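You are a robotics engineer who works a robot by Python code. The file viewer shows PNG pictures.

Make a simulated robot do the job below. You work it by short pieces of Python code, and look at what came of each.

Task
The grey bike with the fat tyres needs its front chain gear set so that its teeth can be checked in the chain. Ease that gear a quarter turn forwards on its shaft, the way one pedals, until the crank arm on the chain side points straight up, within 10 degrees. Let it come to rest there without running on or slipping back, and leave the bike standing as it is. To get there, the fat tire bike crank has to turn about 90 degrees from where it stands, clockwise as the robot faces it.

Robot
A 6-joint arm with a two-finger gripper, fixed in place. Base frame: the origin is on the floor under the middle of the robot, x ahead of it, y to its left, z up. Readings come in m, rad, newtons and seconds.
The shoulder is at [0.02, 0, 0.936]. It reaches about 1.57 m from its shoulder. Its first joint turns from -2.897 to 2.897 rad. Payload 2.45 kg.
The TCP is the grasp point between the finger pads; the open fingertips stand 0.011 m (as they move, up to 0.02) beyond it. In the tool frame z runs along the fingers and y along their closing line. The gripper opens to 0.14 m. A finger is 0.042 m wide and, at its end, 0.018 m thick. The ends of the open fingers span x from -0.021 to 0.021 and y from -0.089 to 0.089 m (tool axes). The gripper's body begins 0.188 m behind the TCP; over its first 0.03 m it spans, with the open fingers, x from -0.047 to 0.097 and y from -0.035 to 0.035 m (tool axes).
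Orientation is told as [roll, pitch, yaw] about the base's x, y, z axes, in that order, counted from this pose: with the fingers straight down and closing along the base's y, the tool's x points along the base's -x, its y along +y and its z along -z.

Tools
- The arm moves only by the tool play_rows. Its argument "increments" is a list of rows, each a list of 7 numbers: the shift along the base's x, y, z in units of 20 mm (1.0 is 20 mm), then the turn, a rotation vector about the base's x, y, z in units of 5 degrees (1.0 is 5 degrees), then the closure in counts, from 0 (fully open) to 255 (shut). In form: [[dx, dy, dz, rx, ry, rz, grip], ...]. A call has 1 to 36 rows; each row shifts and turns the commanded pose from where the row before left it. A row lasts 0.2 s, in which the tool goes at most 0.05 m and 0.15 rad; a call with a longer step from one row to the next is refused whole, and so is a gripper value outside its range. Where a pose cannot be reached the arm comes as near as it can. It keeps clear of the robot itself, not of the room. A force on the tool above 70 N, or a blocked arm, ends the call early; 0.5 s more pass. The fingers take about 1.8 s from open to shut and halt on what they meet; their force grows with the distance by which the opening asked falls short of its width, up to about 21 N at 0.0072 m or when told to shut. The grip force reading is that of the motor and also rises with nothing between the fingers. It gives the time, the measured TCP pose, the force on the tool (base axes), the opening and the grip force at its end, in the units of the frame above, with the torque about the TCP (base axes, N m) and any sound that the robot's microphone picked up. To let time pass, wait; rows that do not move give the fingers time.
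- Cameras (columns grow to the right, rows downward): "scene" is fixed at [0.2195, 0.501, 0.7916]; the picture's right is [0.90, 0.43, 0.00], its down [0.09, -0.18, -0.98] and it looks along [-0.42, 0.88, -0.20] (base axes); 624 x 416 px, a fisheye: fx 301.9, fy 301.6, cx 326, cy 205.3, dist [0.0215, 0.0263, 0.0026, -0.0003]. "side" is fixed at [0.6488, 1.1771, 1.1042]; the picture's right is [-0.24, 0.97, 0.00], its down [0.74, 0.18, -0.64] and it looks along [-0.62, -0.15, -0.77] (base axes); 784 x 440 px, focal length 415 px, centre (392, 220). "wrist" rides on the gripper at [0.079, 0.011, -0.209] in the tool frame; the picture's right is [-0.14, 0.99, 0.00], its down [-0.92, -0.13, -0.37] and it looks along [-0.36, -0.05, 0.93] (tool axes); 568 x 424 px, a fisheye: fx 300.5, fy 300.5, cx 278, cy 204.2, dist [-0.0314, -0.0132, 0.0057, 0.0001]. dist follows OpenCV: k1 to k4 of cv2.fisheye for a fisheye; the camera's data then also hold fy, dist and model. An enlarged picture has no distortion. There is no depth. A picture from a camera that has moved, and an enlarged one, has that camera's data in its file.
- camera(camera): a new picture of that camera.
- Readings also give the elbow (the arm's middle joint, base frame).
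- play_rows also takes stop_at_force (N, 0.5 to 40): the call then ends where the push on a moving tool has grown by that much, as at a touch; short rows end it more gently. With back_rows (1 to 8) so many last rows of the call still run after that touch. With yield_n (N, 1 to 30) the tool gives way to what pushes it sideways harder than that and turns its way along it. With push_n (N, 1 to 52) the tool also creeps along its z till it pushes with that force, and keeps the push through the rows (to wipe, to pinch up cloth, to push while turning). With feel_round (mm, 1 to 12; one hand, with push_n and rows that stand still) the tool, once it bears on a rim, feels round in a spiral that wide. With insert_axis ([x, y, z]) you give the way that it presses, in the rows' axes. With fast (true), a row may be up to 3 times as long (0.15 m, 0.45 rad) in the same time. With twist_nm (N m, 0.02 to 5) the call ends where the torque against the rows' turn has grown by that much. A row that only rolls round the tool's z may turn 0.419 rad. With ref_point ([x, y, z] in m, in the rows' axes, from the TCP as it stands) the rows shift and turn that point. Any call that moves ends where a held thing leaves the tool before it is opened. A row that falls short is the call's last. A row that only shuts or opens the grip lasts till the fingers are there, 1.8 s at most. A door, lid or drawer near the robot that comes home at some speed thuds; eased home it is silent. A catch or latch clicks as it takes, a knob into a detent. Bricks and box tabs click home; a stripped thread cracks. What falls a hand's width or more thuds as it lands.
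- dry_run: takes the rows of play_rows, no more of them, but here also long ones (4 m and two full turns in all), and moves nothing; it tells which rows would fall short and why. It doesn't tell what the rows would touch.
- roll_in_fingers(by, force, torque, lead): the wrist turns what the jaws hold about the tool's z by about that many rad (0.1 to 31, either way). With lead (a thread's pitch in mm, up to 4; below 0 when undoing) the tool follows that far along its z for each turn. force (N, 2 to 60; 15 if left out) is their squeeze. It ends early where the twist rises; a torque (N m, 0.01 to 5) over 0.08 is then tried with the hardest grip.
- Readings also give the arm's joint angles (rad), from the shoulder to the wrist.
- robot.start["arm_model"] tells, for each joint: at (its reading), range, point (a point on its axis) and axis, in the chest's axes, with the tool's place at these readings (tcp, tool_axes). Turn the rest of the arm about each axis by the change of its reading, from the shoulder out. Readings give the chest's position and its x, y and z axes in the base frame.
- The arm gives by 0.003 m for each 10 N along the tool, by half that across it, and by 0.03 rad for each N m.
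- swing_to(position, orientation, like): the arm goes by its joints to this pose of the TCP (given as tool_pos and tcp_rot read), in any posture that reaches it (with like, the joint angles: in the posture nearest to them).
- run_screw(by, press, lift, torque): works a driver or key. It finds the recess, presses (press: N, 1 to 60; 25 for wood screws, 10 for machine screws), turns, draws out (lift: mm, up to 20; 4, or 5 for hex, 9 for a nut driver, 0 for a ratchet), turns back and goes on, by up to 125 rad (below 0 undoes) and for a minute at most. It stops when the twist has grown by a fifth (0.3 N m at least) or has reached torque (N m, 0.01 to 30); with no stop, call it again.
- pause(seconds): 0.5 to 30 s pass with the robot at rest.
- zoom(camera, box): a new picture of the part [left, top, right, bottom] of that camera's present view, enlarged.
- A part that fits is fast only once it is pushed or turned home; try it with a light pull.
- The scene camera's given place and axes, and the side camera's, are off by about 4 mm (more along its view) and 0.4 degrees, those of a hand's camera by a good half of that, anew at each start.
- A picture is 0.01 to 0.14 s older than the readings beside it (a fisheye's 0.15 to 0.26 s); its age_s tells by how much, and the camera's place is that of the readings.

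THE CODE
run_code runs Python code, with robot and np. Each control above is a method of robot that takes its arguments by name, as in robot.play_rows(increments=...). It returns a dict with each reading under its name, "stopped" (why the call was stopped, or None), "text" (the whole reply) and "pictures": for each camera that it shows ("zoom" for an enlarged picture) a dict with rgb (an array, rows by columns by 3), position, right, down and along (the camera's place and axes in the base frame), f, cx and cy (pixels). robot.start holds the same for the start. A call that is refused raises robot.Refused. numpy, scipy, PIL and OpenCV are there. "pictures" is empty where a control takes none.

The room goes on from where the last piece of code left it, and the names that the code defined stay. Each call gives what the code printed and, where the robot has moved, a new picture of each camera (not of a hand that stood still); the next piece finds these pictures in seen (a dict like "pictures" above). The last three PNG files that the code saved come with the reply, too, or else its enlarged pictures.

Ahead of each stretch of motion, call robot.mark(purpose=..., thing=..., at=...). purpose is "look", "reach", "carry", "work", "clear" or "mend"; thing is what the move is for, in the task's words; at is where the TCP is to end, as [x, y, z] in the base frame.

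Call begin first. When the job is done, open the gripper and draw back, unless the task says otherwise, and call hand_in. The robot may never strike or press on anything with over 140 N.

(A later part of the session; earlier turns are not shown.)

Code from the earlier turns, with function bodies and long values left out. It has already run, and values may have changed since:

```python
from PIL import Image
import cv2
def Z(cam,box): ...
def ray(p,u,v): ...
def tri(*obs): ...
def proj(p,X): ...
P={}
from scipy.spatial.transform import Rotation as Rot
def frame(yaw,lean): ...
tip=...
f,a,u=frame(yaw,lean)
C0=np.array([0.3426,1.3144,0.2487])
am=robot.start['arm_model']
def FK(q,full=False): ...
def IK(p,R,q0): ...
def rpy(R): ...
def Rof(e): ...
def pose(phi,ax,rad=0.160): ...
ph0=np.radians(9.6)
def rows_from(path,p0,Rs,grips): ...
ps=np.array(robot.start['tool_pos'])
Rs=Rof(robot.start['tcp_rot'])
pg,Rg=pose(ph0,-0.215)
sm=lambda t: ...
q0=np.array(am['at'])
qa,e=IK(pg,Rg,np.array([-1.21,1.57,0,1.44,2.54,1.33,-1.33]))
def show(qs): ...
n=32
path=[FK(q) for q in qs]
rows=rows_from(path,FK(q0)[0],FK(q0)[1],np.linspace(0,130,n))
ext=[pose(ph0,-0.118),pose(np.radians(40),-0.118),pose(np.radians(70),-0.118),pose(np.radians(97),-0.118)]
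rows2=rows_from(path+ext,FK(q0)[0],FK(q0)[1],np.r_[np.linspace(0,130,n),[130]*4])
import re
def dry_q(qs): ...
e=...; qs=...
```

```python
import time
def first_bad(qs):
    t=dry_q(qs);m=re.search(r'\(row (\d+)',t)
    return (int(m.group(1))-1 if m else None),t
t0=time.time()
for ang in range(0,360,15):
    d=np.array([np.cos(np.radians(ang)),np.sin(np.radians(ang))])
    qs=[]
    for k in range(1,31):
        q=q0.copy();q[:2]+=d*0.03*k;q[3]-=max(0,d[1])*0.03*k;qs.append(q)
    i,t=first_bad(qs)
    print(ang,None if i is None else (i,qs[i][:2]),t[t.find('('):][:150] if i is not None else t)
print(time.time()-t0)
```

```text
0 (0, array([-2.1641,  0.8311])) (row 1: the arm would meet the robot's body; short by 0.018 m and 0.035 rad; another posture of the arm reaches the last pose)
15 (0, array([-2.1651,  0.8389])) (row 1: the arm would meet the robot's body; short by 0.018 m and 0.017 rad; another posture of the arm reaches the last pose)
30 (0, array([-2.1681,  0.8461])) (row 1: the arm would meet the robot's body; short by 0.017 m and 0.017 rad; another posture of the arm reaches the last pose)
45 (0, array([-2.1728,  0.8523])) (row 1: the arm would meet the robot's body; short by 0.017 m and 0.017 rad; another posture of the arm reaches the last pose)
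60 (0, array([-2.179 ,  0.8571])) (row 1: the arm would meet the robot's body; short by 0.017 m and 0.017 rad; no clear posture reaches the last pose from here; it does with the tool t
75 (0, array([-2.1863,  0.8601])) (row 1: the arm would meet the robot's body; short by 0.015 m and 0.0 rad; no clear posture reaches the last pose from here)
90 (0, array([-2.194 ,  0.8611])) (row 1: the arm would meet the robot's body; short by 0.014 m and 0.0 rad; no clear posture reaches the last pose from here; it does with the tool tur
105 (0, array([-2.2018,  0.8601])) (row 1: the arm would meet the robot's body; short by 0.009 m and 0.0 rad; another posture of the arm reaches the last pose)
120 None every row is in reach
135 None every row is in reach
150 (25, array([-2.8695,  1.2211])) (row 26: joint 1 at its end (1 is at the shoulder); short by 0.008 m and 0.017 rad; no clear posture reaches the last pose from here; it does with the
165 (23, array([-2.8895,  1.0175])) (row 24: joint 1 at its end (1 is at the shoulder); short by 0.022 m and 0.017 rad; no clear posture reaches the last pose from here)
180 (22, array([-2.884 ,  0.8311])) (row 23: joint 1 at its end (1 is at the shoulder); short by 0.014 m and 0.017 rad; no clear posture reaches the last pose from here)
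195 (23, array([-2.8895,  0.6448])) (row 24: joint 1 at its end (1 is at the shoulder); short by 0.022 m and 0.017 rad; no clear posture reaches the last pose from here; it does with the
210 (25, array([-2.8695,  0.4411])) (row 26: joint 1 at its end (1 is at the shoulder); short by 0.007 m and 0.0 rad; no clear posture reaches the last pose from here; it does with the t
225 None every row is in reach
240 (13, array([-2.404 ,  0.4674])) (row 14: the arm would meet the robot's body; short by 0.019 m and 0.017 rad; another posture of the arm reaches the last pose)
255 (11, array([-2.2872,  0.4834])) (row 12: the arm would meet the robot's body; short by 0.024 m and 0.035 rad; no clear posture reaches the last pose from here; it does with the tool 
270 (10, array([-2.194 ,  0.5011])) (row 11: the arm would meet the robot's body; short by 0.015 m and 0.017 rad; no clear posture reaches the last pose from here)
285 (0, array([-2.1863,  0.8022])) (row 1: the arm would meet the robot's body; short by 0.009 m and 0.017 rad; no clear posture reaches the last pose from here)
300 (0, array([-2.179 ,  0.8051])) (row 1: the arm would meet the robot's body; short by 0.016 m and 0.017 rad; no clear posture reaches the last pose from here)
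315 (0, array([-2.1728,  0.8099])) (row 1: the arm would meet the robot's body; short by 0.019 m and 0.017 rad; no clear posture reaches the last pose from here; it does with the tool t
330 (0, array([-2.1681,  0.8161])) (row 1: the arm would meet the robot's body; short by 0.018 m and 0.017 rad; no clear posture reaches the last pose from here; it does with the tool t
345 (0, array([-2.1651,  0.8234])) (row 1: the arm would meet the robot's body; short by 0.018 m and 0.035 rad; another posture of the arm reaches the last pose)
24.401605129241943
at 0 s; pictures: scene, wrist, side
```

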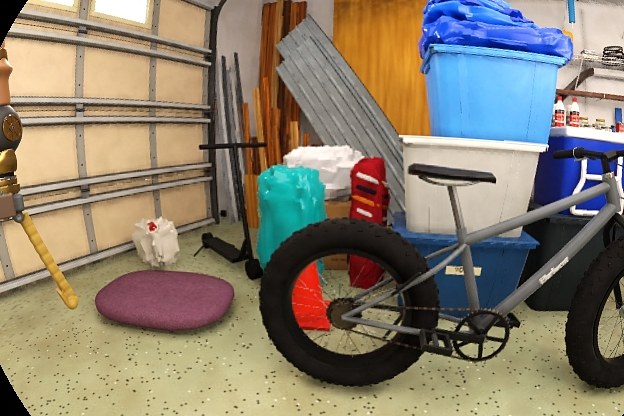

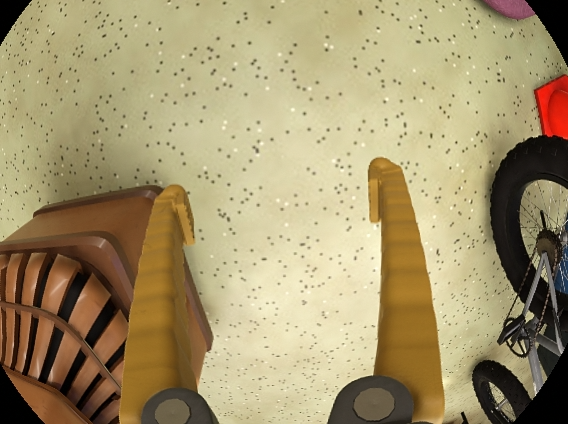

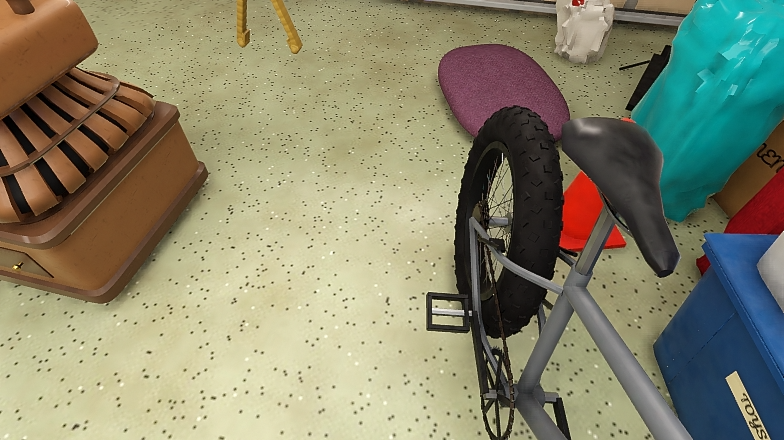

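```python
for j1 in (0.9,0.95,1.0,1.05,1.1,1.2,1.3,1.4,1.5,1.6,0.75,0.65,0.55,0.4,0.25,0.1):
    q1=q0.copy();q1[1]=j1;q1[0]-=abs(j1-q0[1])*(0.6 if j1>q0[1] else 0.9);q1[3]-=max(0,j1-q0[1])
    qs=[q0+(q1-q0)*t for t in (.25,.5,.75,1)]
    for j0 in np.linspace(q1[0],-1.1,33)[1:]:
        q=q1.copy();q[0]=j0;qs.append(q)
    i,t=first_bad(qs)
    print(j1,None if i is None else (i,qs[i][:2]),t[t.find('('):][:110] if i is not None else t)
```

```text
0.9 (4, array([-2.1999,  0.9   ])) (row 5: the arm would meet the robot's body; short by 0.02 m and 0.035 rad; another posture of the arm reaches
0.95 (4, array([-2.229,  0.95 ])) (row 5: the arm would meet the robot's body; short by 0.012 m and 0.017 rad; another posture of the arm reache
1.0 (5, array([-2.2207,  1.    ])) (row 6: the arm would meet the robot's body; short by 0.026 m and 0.035 rad; another posture of the arm reache
1.05 (5, array([-2.2488,  1.05  ])) (row 6: the arm would meet the robot's body; short by 0.009 m and 0.017 rad; another posture of the arm reache
1.1 (6, array([-2.2377,  1.1   ])) (row 7: the arm would meet the robot's body; short by 0.02 m and 0.035 rad; another posture of the arm reaches
1.2 (7, array([-2.251,  1.2  ])) (row 8: the arm would meet the robot's body; short by 0.011 m and 0.017 rad; another posture of the arm reache
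1.3 (8, array([-2.2605,  1.3   ])) (row 9: the arm would meet the robot's body; short by 0.005 m and 0.0 rad; another posture of the arm reaches 
1.4 (10, array([-2.2214,  1.4   ])) (row 11: the arm would meet the robot's body; short by 0.037 m and 0.052 rad; another posture of the arm reach
1.5 (11, array([-2.2215,  1.5   ])) (row 12: the arm would meet the robot's body; short by 0.037 m and 0.052 rad; another posture of the arm reach
1.6 (12, array([-2.2179,  1.6   ])) (row 13: the arm would meet the robot's body; short by 0.04 m and 0.052 rad; another posture of the arm reache
0.75 (6, array([-2.1577,  0.75  ])) (row 7: the arm would meet the robot's body; short by 0.022 m and 0.035 rad; another posture of the arm reache
0.65 (8, array([-2.1607,  0.65  ])) (row 9: the arm would meet the robot's body; short by 0.023 m and 0.035 rad; another posture of the arm reache
0.55 (10, array([-2.1524,  0.55  ])) (row 11: the arm would meet the robot's body; short by 0.03 m and 0.035 rad; another posture of the arm reache
0.4 (3, array([-2.5821,  0.4   ])) (row 4: the arm would meet the robot's body; short by 0.006 m and 0.0 rad; another posture of the arm reaches 
0.25 (6, array([-2.5655,  0.25  ])) (row 7: the arm would meet the robot's body; short by 0.019 m and 0.017 rad; another posture of the arm reache
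0.1 (2, array([-2.6876,  0.2828])) (row 3: the arm would meet the robot's body; short by 0.153 m and 0.192 rad; another posture of the arm reache
at 0 s; pictures: scene, wrist, side
```

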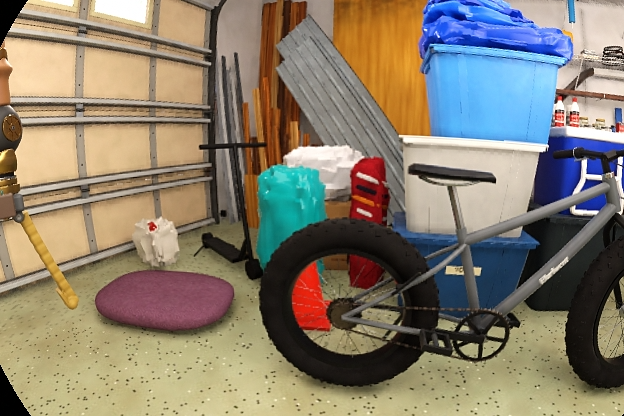

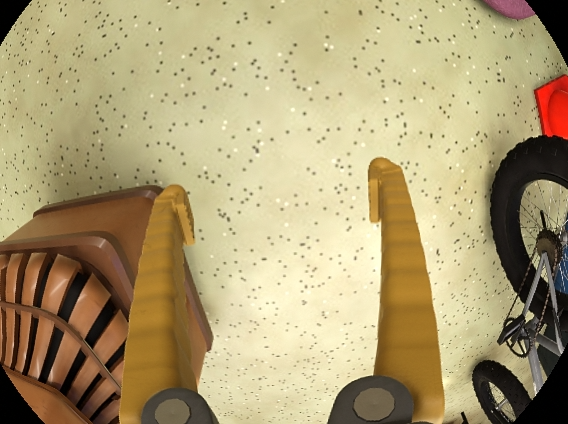

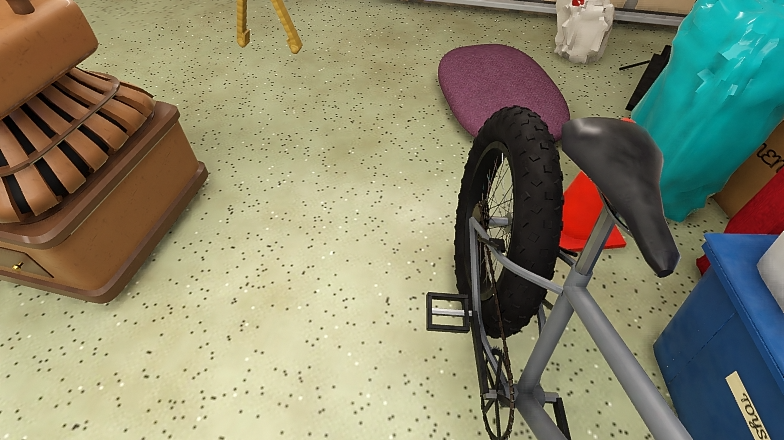

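```python
def mk(j0,j1,fa,j5=None):
    # fa = j1+j3 (forearm pitch from straight up)
    return np.array([j0,j1,0,fa-j1,0,(np.pi-fa) if j5 is None else j5,-j0])
for j1 in (0.3,0.2,0.15,0.1,0.05,0.0,-0.1,-0.2):
    qs=[mk(-2.45,0.65,2.5),mk(-2.7,0.5,2.1),mk(-2.75,0.35,1.7),mk(-2.75,j1,1.4)]
    for j0 in np.linspace(-2.7,-0.7,32): qs.append(mk(j0,j1,1.4))
    i,t=first_bad(qs)
    print(j1,None if i is None else (i,qs[i][:2]),t[t.find('('):][:110] if i is not None else t)
```

```text
0.3 (6, array([-2.571,  0.3  ])) (row 7: the arm would meet the robot's body; short by 0.012 m and 0.0 rad; another posture of the arm reaches 
0.2 (7, array([-2.5065,  0.2   ])) (row 8: the arm would meet the robot's body; short by 0.045 m and 0.0 rad; another posture of the arm reaches 
0.15 (10, array([-2.3129,  0.15  ])) (row 11: the arm would meet the robot's body; short by 0.019 m and 0.0 rad; another posture of the arm reaches
0.1 None every row is in reach
0.05 None every row is in reach
0.0 None every row is in reach
-0.1 None every row is in reach
-0.2 None every row is in reach
at 0 s; pictures: scene, wrist, side
```

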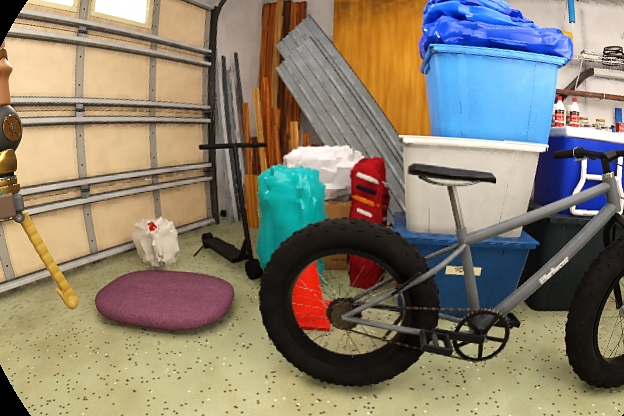

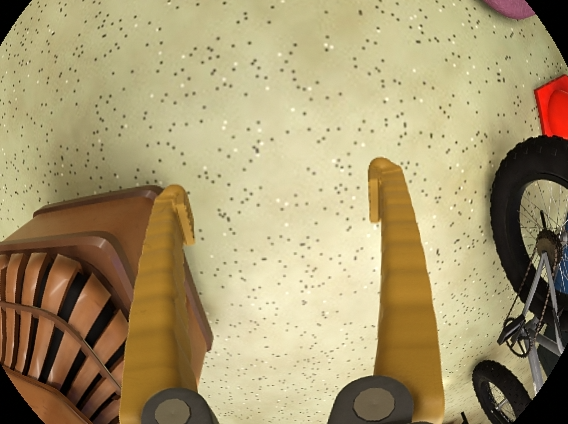

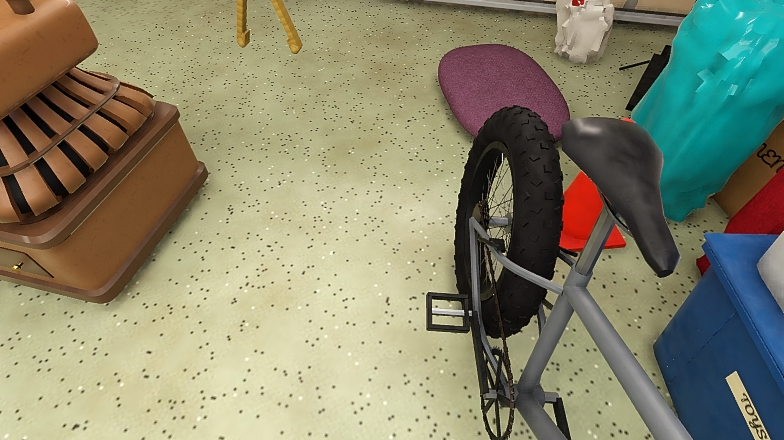

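```python
for fa in (1.6,1.8,2.0,2.2,2.4):
    j1=0.05
    qs=[mk(-2.45,0.65,2.8),mk(-2.68,0.45,2.6),mk(-2.68,0.25,max(fa,2.2)),mk(-2.6,j1,fa)]
    for j0 in np.linspace(-2.55,-0.7,32): qs.append(mk(j0,j1,fa))
    i,t=first_bad(qs)
    print('fa',fa,FK(qs[18])[0],None if i is None else (i,qs[i][:2]),t[t.find('('):][:90] if i is not None else t)
pre=[mk(-2.45,0.65,2.6),mk(-2.68,0.45,2.2),mk(-2.68,0.2,1.8),mk(-2.3,0.05,1.6),mk(-1.8,0.05,1.6),mk(-1.3,0.05,1.6),mk(-0.8,0.1,1.6)]
for j1 in (0.15,0.2,0.3,0.4,0.5,0.6,0.8,1.0,1.2,1.4,1.5,1.65):
    fa=min(1.6+j1,2.8)
    qs=pre+[mk(-0.8,min(j1,0.5),1.6+min(j1,0.5))]
    for j0 in np.linspace(-0.8 if j1<0.7 else -1.1,-1.5,28): qs.append(mk(j0,j1,fa))
    try:i,t=first_bad(qs)
    except robot.Refused as e: print(j1,e);continue
    print('j1',j1,None if i is None else (i,qs[i][:2]),t[t.find('('):][:90] if i is not None else t)
```

```text
fa 1.6 [-0.0708  0.6286  1.3443] None every row is in reach
fa 1.8 [-0.0702  0.6241  1.2341] None every row is in reach
fa 2.0 [-0.0664  0.5979  1.1271] (5, array([-2.4903,  0.05  ])) (row 6: the arm would meet the robot's body; short by 0.022 m and 0.0 rad; another posture
fa 2.2 [-0.0596  0.5512  1.0274] (4, array([-2.55,  0.05])) (row 5: the arm would meet the robot's body; short by 0.006 m and 0.0 rad; another posture
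fa 2.4 [-0.0502  0.4859  0.9392] (5, array([-2.4903,  0.05  ])) (row 6: the arm would meet the robot's body; short by 0.024 m and 0.0 rad; another posture
j1 0.15 None every row is in reach
j1 0.2 (31, array([-1.3963,  0.2   ])) (row 32: the arm would meet the robot's body; short by 0.01 m and 0.0 rad; no clear postur
j1 0.3 (31, array([-1.3963,  0.3   ])) (row 32: the arm would meet the robot's body; short by 0.021 m and 0.0 rad; no clear postu
j1 0.4 (31, array([-1.3963,  0.4   ])) (row 32: the arm would meet the robot's body; short by 0.012 m and 0.0 rad; no clear postu
j1 0.5 None every row is in reach
j1 0.6 None every row is in reach
j1 0.8 None every row is in reach
j1 1.0 None every row is in reach
j1 1.2 None every row is in reach
j1 1.4 None every row is in reach
j1 1.5 None every row is in reach
j1 1.65 None every row is in reach
at 0 s; pictures: scene, wrist, side
```

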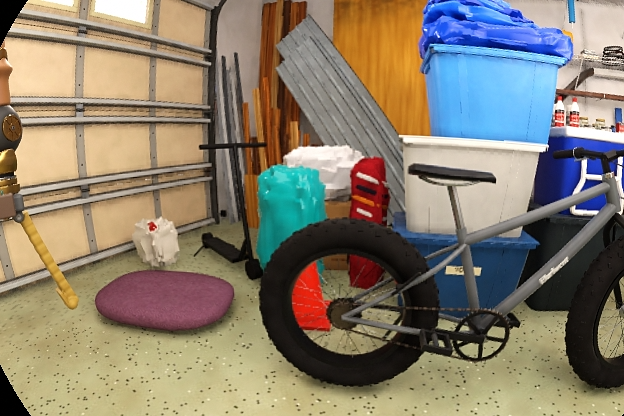

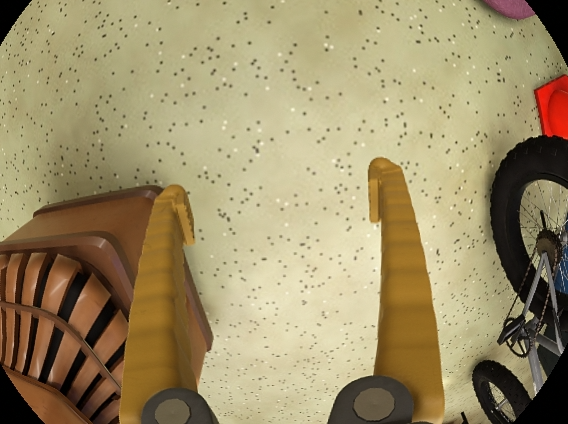

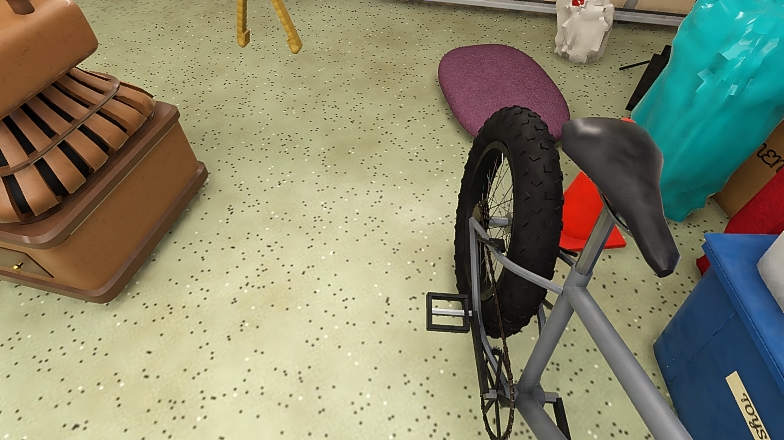

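```python
from scipy.interpolate import CubicSpline
W=[mk(-2.194,0.831,2.972),mk(-2.47,0.56,2.62),mk(-2.67,0.32,2.25),mk(-2.62,0.12,1.87),mk(-2.3,0.035,1.72),mk(-1.85,0.03,1.70),mk(-1.45,0.06,1.76)]
Wp=[FK(q)[0] for q in W];Wp[0]=ps
pg,Rg=pose(ph0,-0.215)
Wp+=[np.array([0.22,0.66,1.12]),np.array([0.27,0.79,0.80]),np.array([0.268,0.92,0.47]),pg]
Wp=np.array(Wp);print(Wp)
tt=np.r_[0,np.cumsum(np.linalg.norm(np.diff(Wp,axis=0),axis=1))]
cs=CubicSpline(tt,Wp,bc_type='natural')
td=np.linspace(0,tt[-1],3000);sd=np.r_[0,np.cumsum(np.linalg.norm(np.diff(cs(td),axis=0),axis=1))]
sA=np.interp(tt[6],td,sd)-0.08;L=sd[-1];print(sA,L)
rv=Rot.from_matrix(Rg@Rs.T).as_rotvec()
def at(s):
    w=np.clip((s-sA)/(L-sA),0,1);w=0.5*w+0.5*sm(w)
    return cs(np.interp(s,sd,td)),Rot.from_rotvec(rv*w).as_matrix()@Rs
def prof(n,up,dn):
    v=np.minimum(1,np.minimum((np.arange(n)+1)/(up+1),(n-np.arange(n))/(dn+1)));return np.cumsum(v)/v.sum()
path1=[at(s) for s in sA*prof(36,2,1)];path2=[at(s) for s in sA+(L-sA)*prof(34,1,5)]
q=q0.copy()
for p,R in path1+path2:
    q,e=IK(p,R,q);print(p,q,'fa %.2f'%(q[1]+q[3]))
rows1=rows_from(path1,ps,Rs,[0]*36)
print(np.max(np.linalg.norm(np.array(rows1)[:,:3],axis=1))*0.02)
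print(robot.dry_run(increments=rows1)['text'])
allp=(path1+path2)[2::3]+[(pg,Rg)]+[pose(np.radians(x),-0.118) for x in (9.6,30,50,70,85,100)]+[pose(np.radians(100),-0.25)]
print(len(allp),robot.dry_run(increments=rows_from(allp,ps,Rs,[0]*len(allp)))['text'])
```

```text
[[-0.3832  0.5611  0.5174]
 [-0.5502  0.4541  0.7302]
 [-0.625   0.3298  0.9568]
 [-0.562   0.3354  1.1886]
 [-0.3955  0.4659  1.2792]
 [-0.151   0.5976  1.2906]
 [ 0.0971  0.6356  1.2552]
 [ 0.22    0.66    1.12  ]
 [ 0.27    0.79    0.8   ]
 [ 0.268   0.92    0.47  ]
 [ 0.2364  1.0745  0.3036]]
1.5039422810754945 2.7093176078115095
[-0.3922  0.5565  0.5278] [-2.2088  0.8171  0.      2.1389  0.0033  0.1866  2.2057] fa 2.96
[-0.4102  0.5474  0.5487] [-2.2375  0.7876 -0.      2.1363  0.0029  0.2187  2.2347] fa 2.92
[-0.437   0.5333  0.5801] [-2.2799  0.7446 -0.      2.1287  0.0025  0.2692  2.2775] fa 2.87
[-0.4632  0.5186  0.6117] [-2.3215  0.7031  0.      2.1176  0.0022  0.3219  2.3194] fa 2.82
[-0.4886  0.503   0.6435] [-2.3624  0.663   0.      2.1036  0.002   0.3759  2.3606] fa 2.77
[-0.5128  0.4861  0.6756] [-2.4026  0.624  -0.      2.0879  0.0019  0.4306  2.401 ] fa 2.71
[-0.5356  0.4677  0.7079] [-2.4425  0.586   0.      2.0711  0.0017  0.4854  2.441 ] fa 2.66
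[-0.5565  0.4476  0.7404] [-2.482   0.5485 -0.      2.0542  0.0016  0.5397  2.4807] fa 2.60
[-0.5753  0.426   0.7733] [-2.5211  0.5113  0.      2.0373  0.0015  0.5938  2.5199] fa 2.55
[-0.5916  0.4038  0.807 ] [-2.5587  0.4739  0.      2.0196  0.0015  0.6489  2.5577] fa 2.49
[-0.6052  0.3819  0.8422] [-2.5939  0.4359 -0.      2.0003  0.0014  0.7061  2.5929] fa 2.44
[-0.6156  0.3614  0.8792] [-2.6253  0.3972  0.      1.9789  0.0013  0.7662  2.6244] fa 2.38
[-0.6223  0.3434  0.9183] [-2.6513  0.3577  0.      1.9548  0.0013  0.8297  2.6506] fa 2.31
[-0.625   0.3291  0.9593] [-2.6705  0.3178  0.      1.9279  0.0012  0.8965  2.6699] fa 2.25
[-0.6235  0.3193  1.0018] [-2.6818  0.2785 -0.      1.898   0.0012  0.9657  2.6812] fa 2.18
[-0.6181  0.3139  1.0446] [-2.6851  0.2404  0.      1.8659  0.0011  1.0359  2.6846] fa 2.11
[-0.6086  0.313   1.0871] [-2.6803  0.2042 -0.      1.8325  0.0011  1.1055  2.6799] fa 2.04
[-0.5948  0.317   1.1283] [-2.6663  0.1702 -0.      1.799   0.001   1.1731  2.666 ] fa 1.97
[-0.5764  0.3263  1.1666] [-2.6417  0.1387 -0.      1.7674  0.001   1.2361  2.6415] fa 1.91
[-0.553   0.3416  1.1999] [-2.6047  0.1106  0.      1.7408  0.0009  1.2909  2.6045] fa 1.85
[-0.5254  0.3624  1.2263] [-2.5559  0.0868  0.      1.721   0.0009  1.3345  2.5557] fa 1.81
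[-0.4951  0.3865  1.2463] [-2.4986  0.0678  0.      1.7072  0.0008  1.3675  2.4985] fa 1.77
[-0.4633  0.4124  1.2609] [-2.4359  0.0532  0.      1.6975  0.0008  1.3918  2.4358] fa 1.75
[-0.4303  0.4389  1.2715] [-2.3697  0.0427 -0.      1.6903  0.0007  1.4095  2.3697] fa 1.73
[-0.3964  0.4652  1.2791] [-2.3016  0.0356 -0.      1.6847  0.0007  1.4223  2.3016] fa 1.72
[-0.3616  0.4908  1.2843] [-2.2322  0.0313  0.      1.68    0.0006  1.4314  2.2322] fa 1.71
[-0.3256  0.5152  1.2877] [-2.1622  0.0291  0.      1.6763  0.0005  1.4372  2.1622] fa 1.71
[-0.2884  0.5379  1.2896] [-2.0919  0.0285  0.      1.6736  0.0005  1.4406  2.092 ] fa 1.70
[-0.25    0.5585  1.2903] [-2.0216  0.0288 -0.      1.6718  0.0004  1.442   2.0217] fa 1.70
[-0.2104  0.5766  1.2905] [-1.9513  0.0296  0.      1.6707  0.0003  1.4424  1.9514] fa 1.70
[-0.1695  0.5918  1.2905] [-1.8811  0.0303  0.      1.6698  0.0002  1.4426  1.8812] fa 1.70
[-0.1277  0.604   1.2908] [-1.8109  0.0307  0.      1.6688  0.0002  1.4433  1.811 ] fa 1.70
[-0.0851  0.6133  1.291 ] [-1.7408  0.0314  0.      1.6678  0.0001  1.4436  1.7409] fa 1.70
[-0.0421  0.6205  1.2896] [-1.6708  0.0333  0.      1.6681  0.      1.4413  1.6709] fa 1.70
[0.0009 0.6261 1.2853] [-1.6015  0.0376 -0.      1.6711 -0.0001  1.4341  1.6016] fa 1.71
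[0.0222 0.6284 1.2816] [-1.5674  0.0408 -0.      1.6741 -0.0001  1.4278  1.5675] fa 1.71
[0.041  0.6303 1.2772] [-1.5361  0.039  -0.      1.6842  0.0027  1.4077  1.5353] fa 1.72
[0.0777 0.6338 1.2646] [-1.4743  0.0366  0.      1.7102  0.0116  1.358   1.4708] fa 1.75
[0.1118 0.637  1.2463] [-1.4154  0.0364  0.      1.7446  0.0254  1.2949  1.4069] fa 1.78
[0.1424 0.6404 1.2228] [-1.361   0.0394 -0.      1.7863  0.0448  1.2195  1.3439] fa 1.83
[0.1696 0.6445 1.1952] [-1.3115  0.0462 -0.      1.8322  0.0707  1.1347  1.2808] fa 1.88
[0.1932 0.6498 1.1648] [-1.2672  0.0576  0.      1.8799  0.1041  1.0429  1.2155] fa 1.94
[0.2134 0.6568 1.1324] [-1.2284  0.0746 -0.      1.9273  0.1471  0.9461  1.1458] fa 2.00
[0.2301 0.6662 1.0986] [-1.1958  0.0979 -0.      1.9725  0.2025  0.8461  1.0688] fa 2.07
[0.2432 0.6779 1.0639] [-1.1698  0.1274 -0.      2.0148  0.2745  0.7448  0.9796] fa 2.14
[0.253  0.6914 1.0288] [-1.1496  0.1627 -0.      2.054   0.3708  0.6448  0.8698] fa 2.22
[0.2599 0.7063 0.9935] [-1.1345  0.2032  0.      2.0901  0.5035  0.5498  0.7261] fa 2.29
[0.2645 0.7219 0.9582] [-1.1233  0.2488 -0.      2.123   0.6906  0.466   0.5293] fa 2.37
[0.2672 0.7378 0.9229] [-1.1151  0.2997  0.      2.1524  0.9506  0.4038  0.2596] fa 2.45
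[0.2687 0.7537 0.8874] [-1.1089  0.3558 -0.      2.1777  1.2784  0.377  -0.0785] fa 2.53
[0.2694 0.7692 0.8518] [-1.104   0.4172  0.      2.1986  1.6158  0.3949 -0.4279] fa 2.62
[0.2698 0.7839 0.8158] [-1.0996  0.4838 -0.      2.2144  1.8927  0.4529 -0.7191] fa 2.70
[0.2703 0.7976 0.7794] [-1.095   0.5553 -0.      2.2245  2.0888  0.5379 -0.9325] fa 2.78
[0.271  0.8102 0.7426] [-1.0901  0.6311  0.      2.2279  2.2194  0.6369 -1.0833] fa 2.86
[0.2718 0.8222 0.7056] [-1.0855  0.7102 -0.      2.2233  2.3049  0.741  -1.1908] fa 2.93
[0.2726 0.8341 0.6686] [-1.0819  0.7915 -0.      2.2099  2.3606  0.844  -1.269 ] fa 3.00
[0.2731 0.8463 0.6317] [-1.0798  0.8735 -0.      2.187   2.3965  0.9419 -1.3265] fa 3.06
[0.2732 0.8593 0.5951] [-1.0798  0.9548 -0.      2.1543  2.4197  1.0317 -1.3683] fa 3.11
[0.2728 0.8736 0.5589] [-1.0823  1.0344 -0.      2.1119  2.4349  1.1116 -1.3976] fa 3.15
[0.2717 0.8897 0.5235] [-1.088   1.111  -0.      2.06    2.4459  1.1804 -1.416 ] fa 3.17
[0.2697 0.908  0.4893] [-1.0971  1.1839  0.      1.9991  2.4554  1.2374 -1.4247] fa 3.18
[0.2666 0.929  0.4568] [-1.1098  1.2524  0.      1.9299  2.4654  1.2821 -1.4247] fa 3.18
[0.2624 0.9525 0.4261] [-1.1256  1.3165  0.      1.8537  2.4768  1.3149 -1.4173] fa 3.17
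[0.2574 0.9779 0.3971] [-1.1435  1.3769  0.      1.7714  2.4897  1.3366 -1.4042] fa 3.15
[0.2518 1.0046 0.3694] [-1.1624  1.4346 -0.      1.6838  2.5037  1.3479 -1.3869] fa 3.12
[0.2468 1.0276 0.3471] [-1.1785  1.4813  0.      1.6067  2.5157  1.3497 -1.37  ] fa 3.09
[0.2427 1.0463 0.3296] [-1.1913  1.5183  0.      1.5424  2.5252  1.3462 -1.3551] fa 3.06
[0.2396 1.0604 0.3166] [-1.2008  1.5459 -0.      1.4925  2.5322  1.3408 -1.3432] fa 3.04
[0.2375 1.0698 0.3079] [-1.2071  1.5644 -0.      1.4583  2.5368  1.3358 -1.335 ] fa 3.02
[0.2364 1.0745 0.3036] [-1.2102  1.5737 -0.      1.441   2.539   1.3328 -1.3307] fa 3.01
0.04359214170033575
every row is in reach
31 every row is in reach
at 0 s; pictures: scene, wrist, side
```

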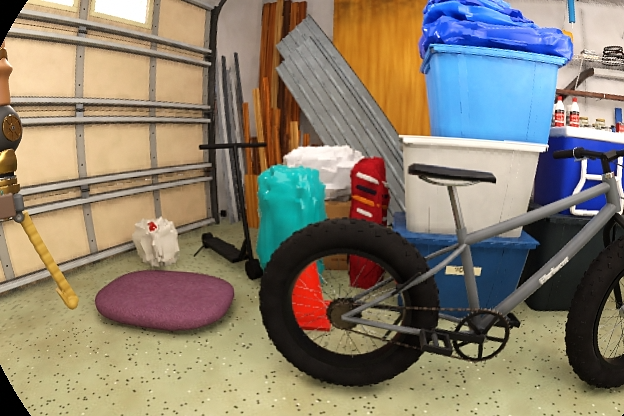

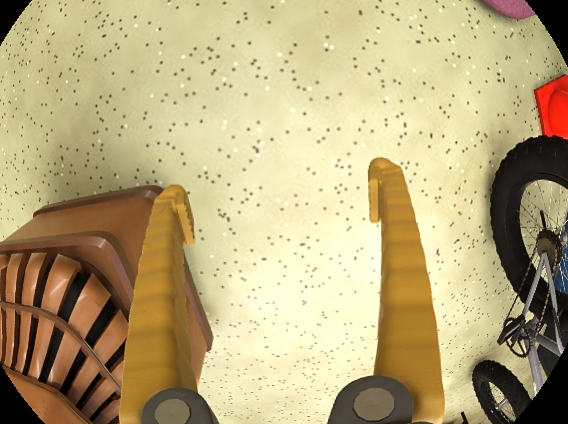

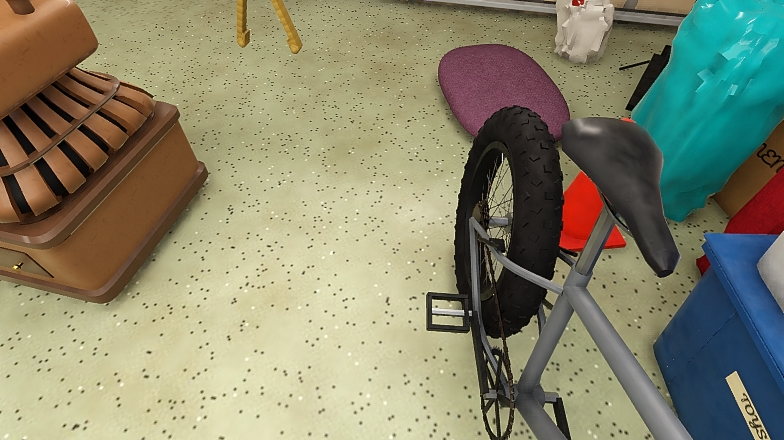

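```python
robot.mark(purpose='reach',thing='fat tire bike crank (chain-side pedal)',at=[float(x) for x in pose(ph0,-0.120)[0]])
r=robot.play_rows(increments=rows1);print(r['text'])
cmd=path1[-1];print(cmd[0])
```

```text
time_s: 7.7
tool_pos: [0.0232, 0.6272, 1.2821]
tcp_rot: [-0.002, 0.006, 0.0]
ft_force: [-0.3, 0.5, -1.0]
ft_torque: [-0.07, -0.01, 0.05]
finger_gap: 0.1398
grip_force: 0.1
joint angles: [-1.562, 0.04, 0.0, 1.676, 0.005, 1.428, 1.562]
elbow: [0.0208, 0.0758, 1.6322]
joints allow a turn about the tool's z of: [1.396, -4.538]
chest position: [0.0001, 0.001, 0.9352]
chest axes: [[1.0, -0.0001, 0.0], [0.0001, 1.0, -0.0001], [0.0, 0.0001, 1.0]]
[0.0222 0.6284 1.2816]
at 8 s; pictures: scene, wrist, side
```

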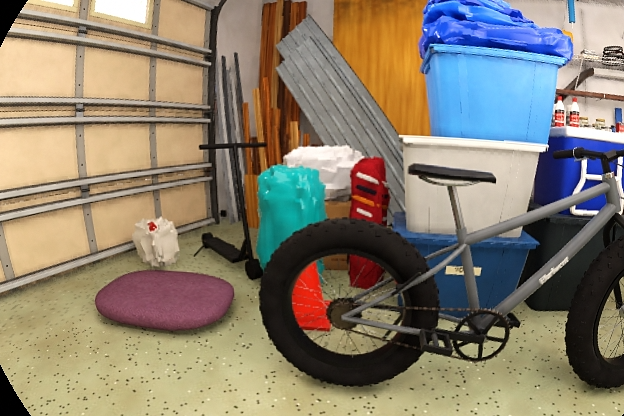

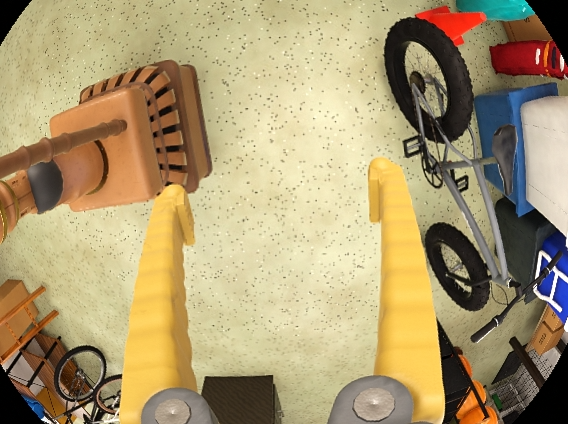

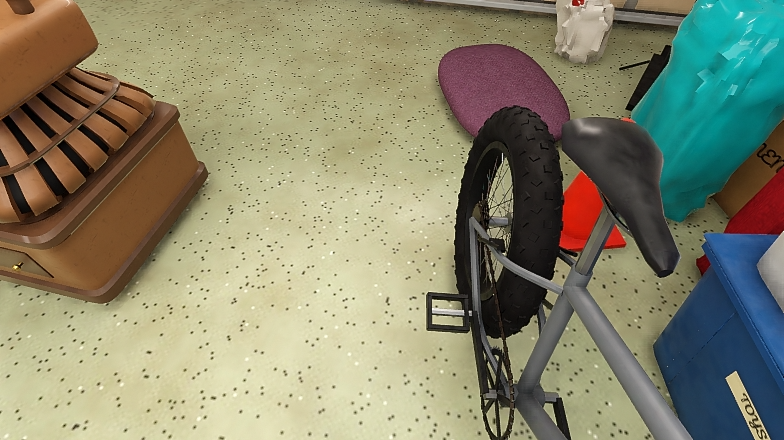

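```python
Wtop=Z('wrist',[395,125,465,195])
rows2=rows_from(path2,*cmd,np.linspace(4,125,len(path2)))
t=robot.dry_run(increments=rows2)['text'];print(t)
if 'every row' in t:
    r=robot.play_rows(increments=rows2);print(r['text']);cmd=path2[-1];print(cmd[0],rpy(cmd[1]))
```

```text
5.50 times; it has an f, cx and cy of its own 1652.3 -682.1 575.3 (568, 568, 3)
every row is in reach
time_s: 15.1
tool_pos: [0.2373, 1.0733, 0.3052]
tcp_rot: [1.434, 0.164, 0.21]
ft_force: [-0.2, 0.5, 0.0]
ft_torque: [0.0, 0.0, 0.03]
finger_gap: 0.0709
grip_force: 0.1
joint angles: [-1.208, 1.573, 0.0, 1.442, 2.534, 1.33, -1.332]
elbow: [0.2688, 0.6537, 0.8863]
joints allow a turn about the tool's z of: [4.189, -1.571]
chest position: [0.0002, 0.0011, 0.9352]
chest axes: [[1.0, 0.0, -0.0001], [0.0, 1.0, -0.0002], [0.0001, 0.0002, 1.0]]
[0.2364 1.0745 0.3036] [1.4363 0.1661 0.2063]
at 15 s; pictures: scene, wrist, side, 132_zoom.png
```

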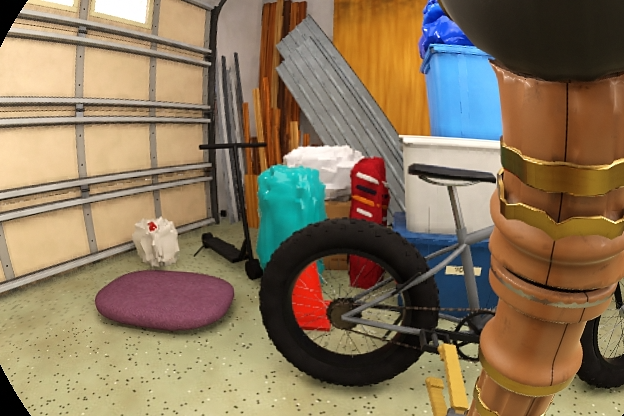

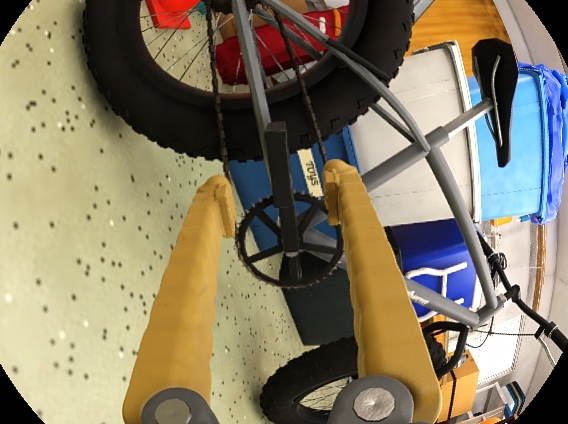

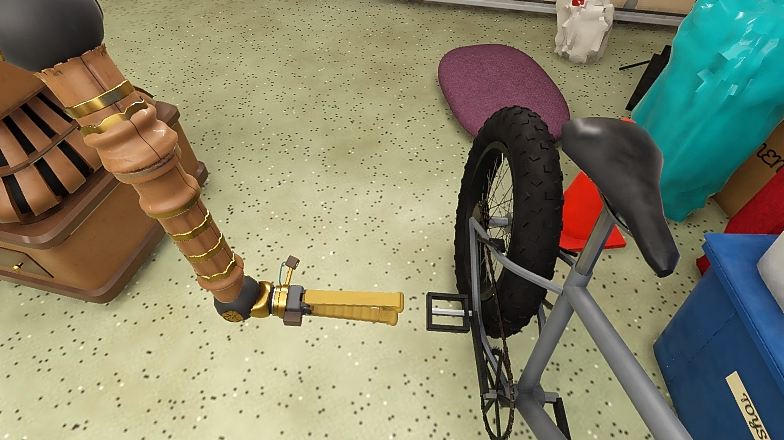

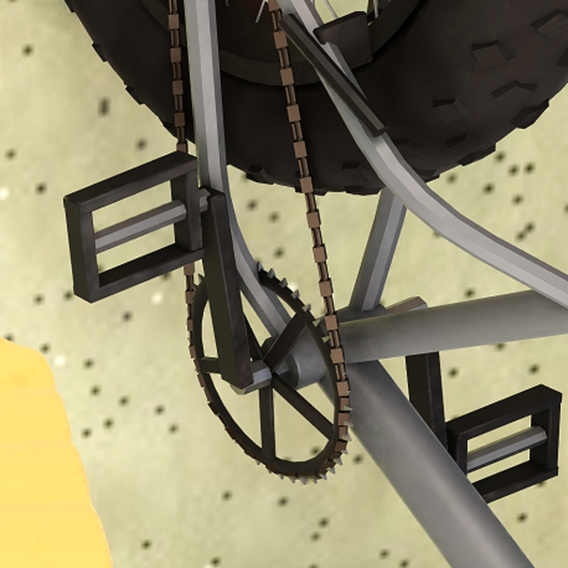

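```python
K1=Z('wrist',[235,110,325,200]);K2=Z('wrist',[230,180,350,300]);K3=Z('side',[350,270,500,355])
def ov(p,X,name,gam=0.6,sc=1.5):
    im=(255*(p['rgb']/255.)**gam).astype(np.uint8);im=cv2.resize(im,None,fx=sc,fy=sc,interpolation=cv2.INTER_CUBIC)
    for x in proj(p,np.array(X)): cv2.circle(im,(int(round(x[0]*sc)),int(round(x[1]*sc))),3,(255,0,0),-1)
    Image.fromarray(im).save(name)
N=42;xr=np.array([0.3426,1.3144,0.2487,np.radians(13.22),np.radians(7.88),0.09455,np.radians(19.316)])
X=list(P.values())+[tip(xr,i) for i in range(42)]
ov(K1,X,'k1.png');ov(K2,X,'k2.png')
pt=np.array(r['tool_pos']);Rt=Rof(r['tcp_rot'])
ov(K3,list(P.values())+[pt+Rt@np.array([x,y,0.018]) for x in (-.021,.021) for y in (-.0355,.0535)],'k3.png')
```

```text
6.01 times; it has an f, cx and cy of its own 1806.2 270.8 593.0 (568, 568, 3)
4.48 times; it has an f, cx and cy of its own 1345.5 225.3 111.3 (568, 568, 3)
5.18 times; it has an f, cx and cy of its own 2147.7 221.2 -258.8 (440, 784, 3)
at 15 s; pictures: k1.png, k2.png, k3.png
```

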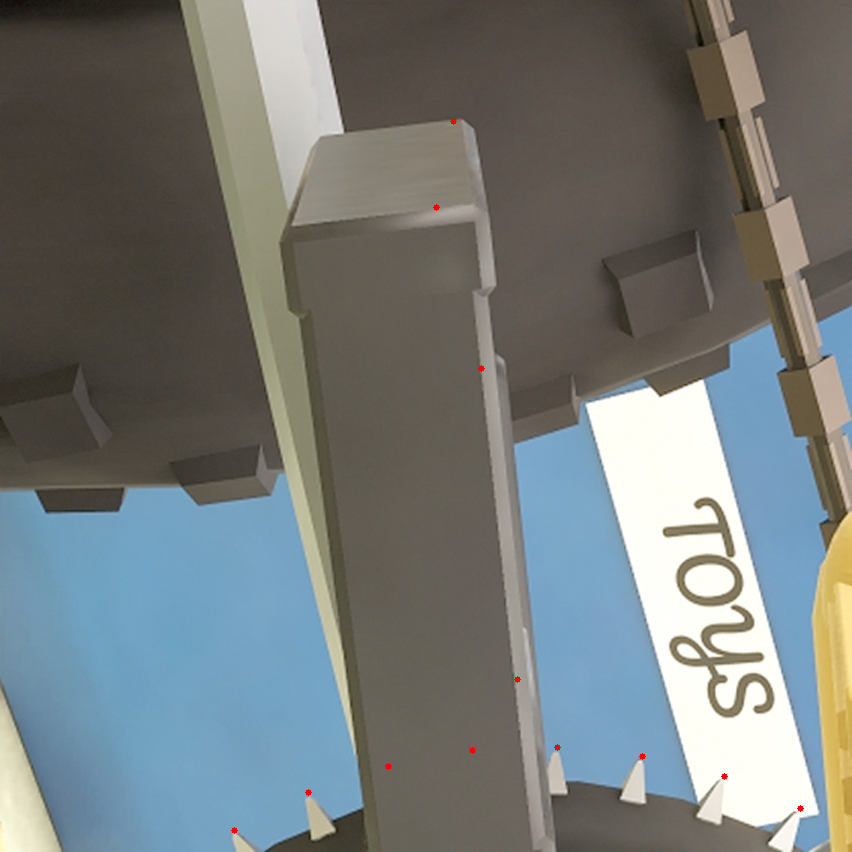

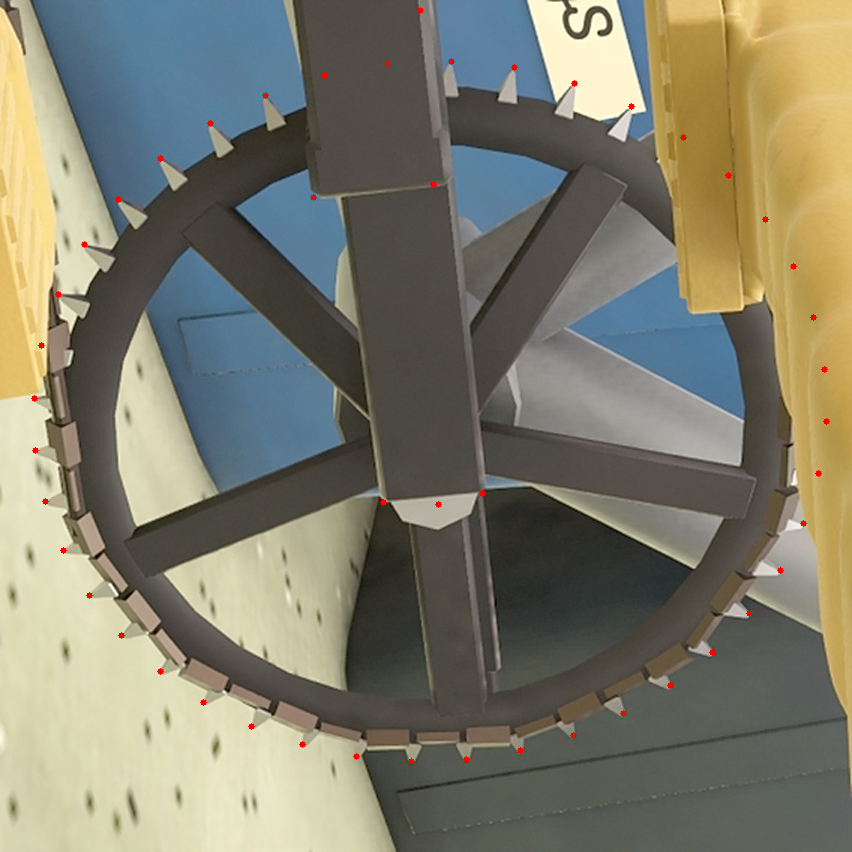

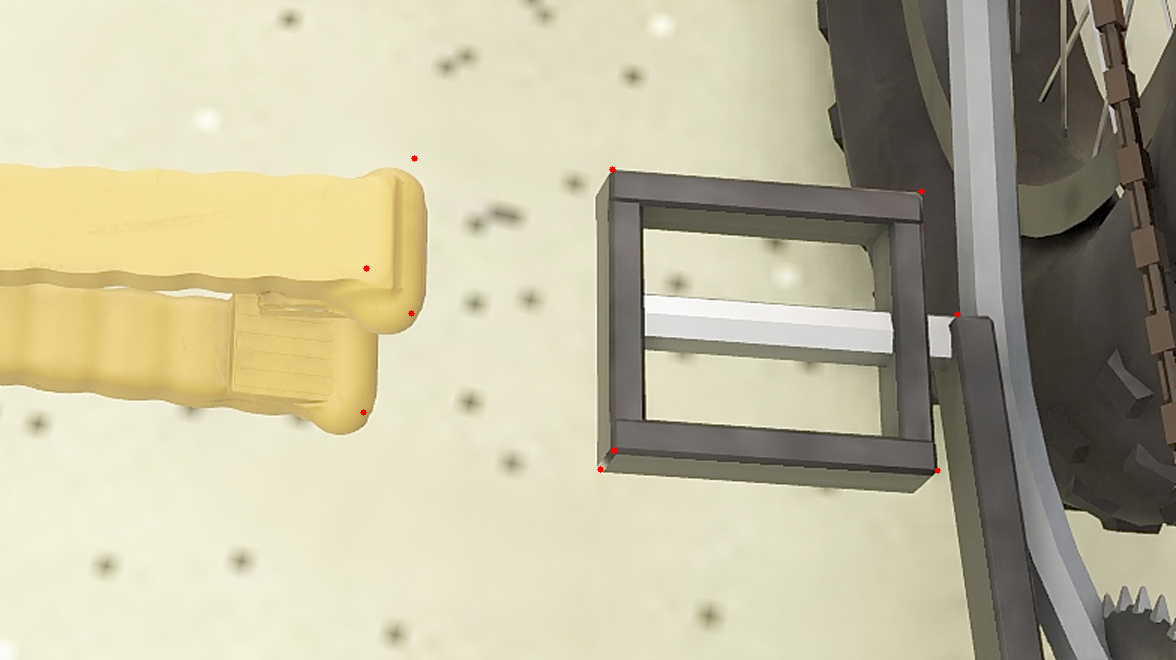

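```python
def onplane(p,uv,ax):
    o,d=ray(p,*uv);t=(ax-(o-C0)@a)/(d@a);X=o+t*d-C0;return np.array([X@-f,X@u])
c=[onplane(K1,np.array(x)/1.5,-0.136) for x in [(283,238),(486,210)]]+[onplane(K2,np.array(x)/1.5,-0.136) for x in [(312,195),(451,183)]]
c=np.array(c);print(c);m=c.mean(0)
hub=onplane(K2,np.array([433,494])/1.5,-0.027);print('hub',hub)
print('mid',m,np.hypot(*m),np.degrees(np.arctan2(m[1],m[0])),np.degrees(np.arctan2(*(m-hub)[::-1])))
d=c[:2].mean(0)-c[2:].mean(0);print('pedal tilt',np.degrees(np.arctan2(d[1],d[0])),'thick',np.linalg.norm(c[0]-c[1]),np.linalg.norm(c[2]-c[3]))
```

```text
[[0.1974 0.026 ]
 [0.1939 0.0472]
 [0.1203 0.0112]
 [0.1158 0.0323]]
hub [ 0.0002 -0.0001]
mid [0.1568 0.0292] 0.15952537826258184 10.537033445705479 10.592591089578008
pedal tilt 10.821579964217692 thick 0.021446653980976404 0.02158803556090744
at 15 s; pictures: none, as the robot has not moved
```

```python
ph0=np.radians(10.55);RAD=0.1595;AX=-0.124
off=np.array([0.0009,-0.0012,0.0012])
p1,R1=pose(ph0,AX,RAD);p1=p1-off
def seg(A_,B_,ws):
    rv=Rot.from_matrix(B_[1]@A_[1].T).as_rotvec()
    return [(A_[0]+(B_[0]-A_[0])*w,Rot.from_rotvec(rv*w).as_matrix()@A_[1]) for w in ws]
path=seg(cmd,(p1,R1),prof(8,2,4))+[(p1,R1)]
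rows=rows_from(path,*cmd,list(np.linspace(132,185,8))+[255])
robot.mark(purpose='reach',thing='fat tire bike crank (chain-side pedal)',at=[float(x) for x in p1+off])
r=robot.play_rows(increments=rows);print(r['text']);cmd=path[-1];print(cmd[0]+off,rpy(cmd[1]))
K4=Z('side',[380,270,530,355]);K5=Z('wrist',[220,130,360,290])
```

```text
time_s: 18.1
tool_pos: [0.2159, 1.1622, 0.2933]
tcp_rot: [1.436, 0.18, 0.205]
ft_force: [0.3, 0.0, -0.1]
ft_torque: [-0.03, -0.01, 0.15]
finger_gap: 0.0221
grip_force: 20.9
joint angles: [-1.267, 1.621, 0.0, 1.241, 2.571, 1.201, -1.239]
elbow: [0.2293, 0.664, 0.8518]
joints allow a turn about the tool's z of: [4.189, -1.745]
chest position: [0.0001, 0.0011, 0.9352]
chest axes: [[1.0, 0.0, -0.0001], [0.0, 1.0, -0.0002], [0.0001, 0.0002, 1.0]]
[0.2169 1.1629 0.294 ] [1.4359 0.1825 0.204 ]
5.18 times; it has an f, cx and cy of its own 2147.7 65.9 -258.8 (440, 784, 3)
3.36 times; it has an f, cx and cy of its own 1008.6 239.5 262.0 (568, 568, 3)
at 18 s; pictures: scene, wrist, side, 140_zoom.png, 141_zoom.png
```

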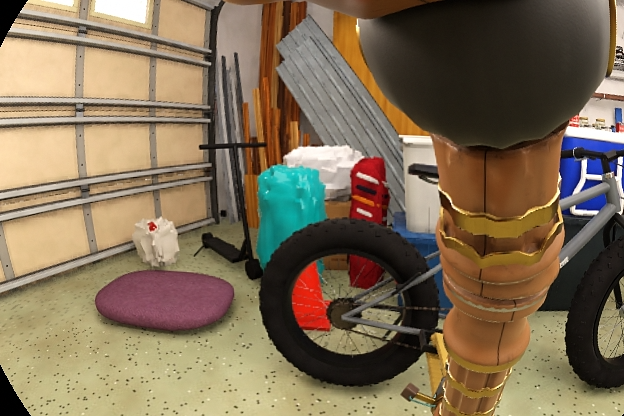

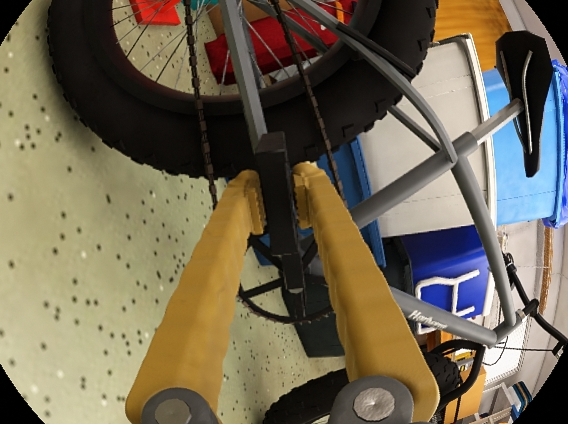

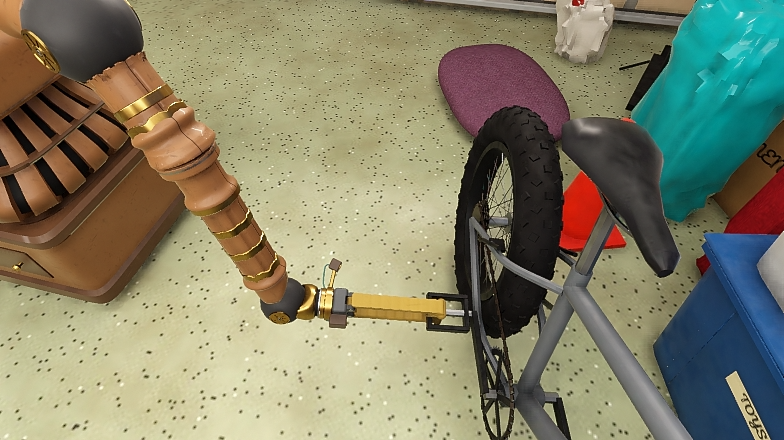

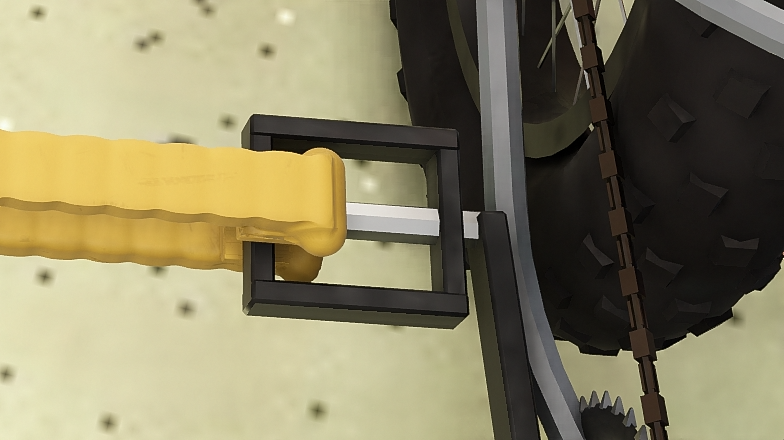

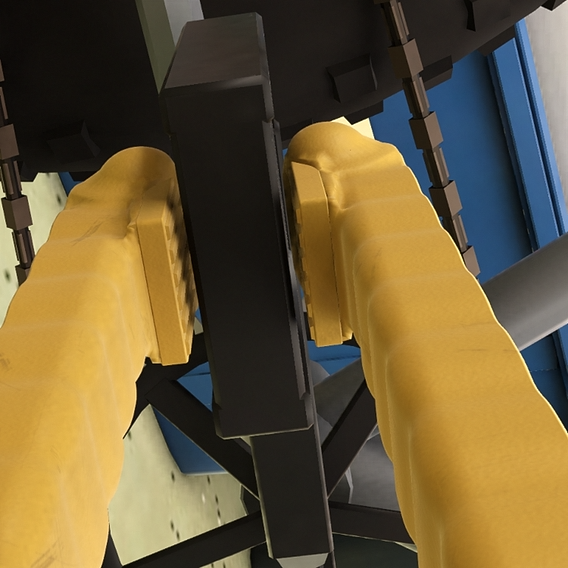

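```python
g0=cmd;Cc=C0-np.array([0.0004,-0.0015,0.0008])
def arc(deg):
    Q=Rot.from_rotvec(a*np.radians(deg)).as_matrix();return Cc+Q@(g0[0]-Cc),Q@g0[1]
print(arc(84.5)[0],pose(ph0+np.radians(84.5),AX,RAD)[0])
robot.mark(purpose='work',thing='fat tire bike crank (front chain gear)',at=[float(x) for x in arc(84.5)[0]])
path=[arc(28*w) for w in prof(18,2,1)]
r=robot.play_rows(increments=rows_from(path,*cmd,[255]*len(path)),stop_at_force=22);print(r['stopped'],r['text']);cmd=path[-1];print(cmd[0],rpy(cmd[1]))
K4=Z('side',[400,290,600,430]);K5=Z('wrist',[220,130,360,290])
```

```text
[0.3785 1.2197 0.4223] [0.3794 1.2183 0.4226]
None time_s: 22.0
tool_pos: [0.2445, 1.1788, 0.3641]
tcp_rot: [1.402, 0.664, 0.129]
ft_force: [-3.9, -6.0, 4.6]
ft_torque: [0.08, -0.04, 0.11]
finger_gap: 0.0221
grip_force: 21.1
joint angles: [-1.241, 1.534, 0.0, 1.29, 2.532, 1.173, -0.719]
elbow: [0.2468, 0.6632, 0.9131]
joints allow a turn about the tool's z of: [3.665, -2.269]
chest position: [0.0001, 0.0011, 0.9352]
chest axes: [[1.0, 0.0, 0.0], [0.0, 1.0, -0.0001], [0.0, 0.0001, 1.0]]
[0.2449 1.1804 0.3627] [1.4018 0.6658 0.1236]
3.14 times; it has an f, cx and cy of its own 1304.0 52.6 -220.0 (440, 784, 3)
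3.36 times; it has an f, cx and cy of its own 1008.6 239.5 262.0 (568, 568, 3)
at 22 s; pictures: scene, wrist, side, 144_zoom.png, 145_zoom.png
```

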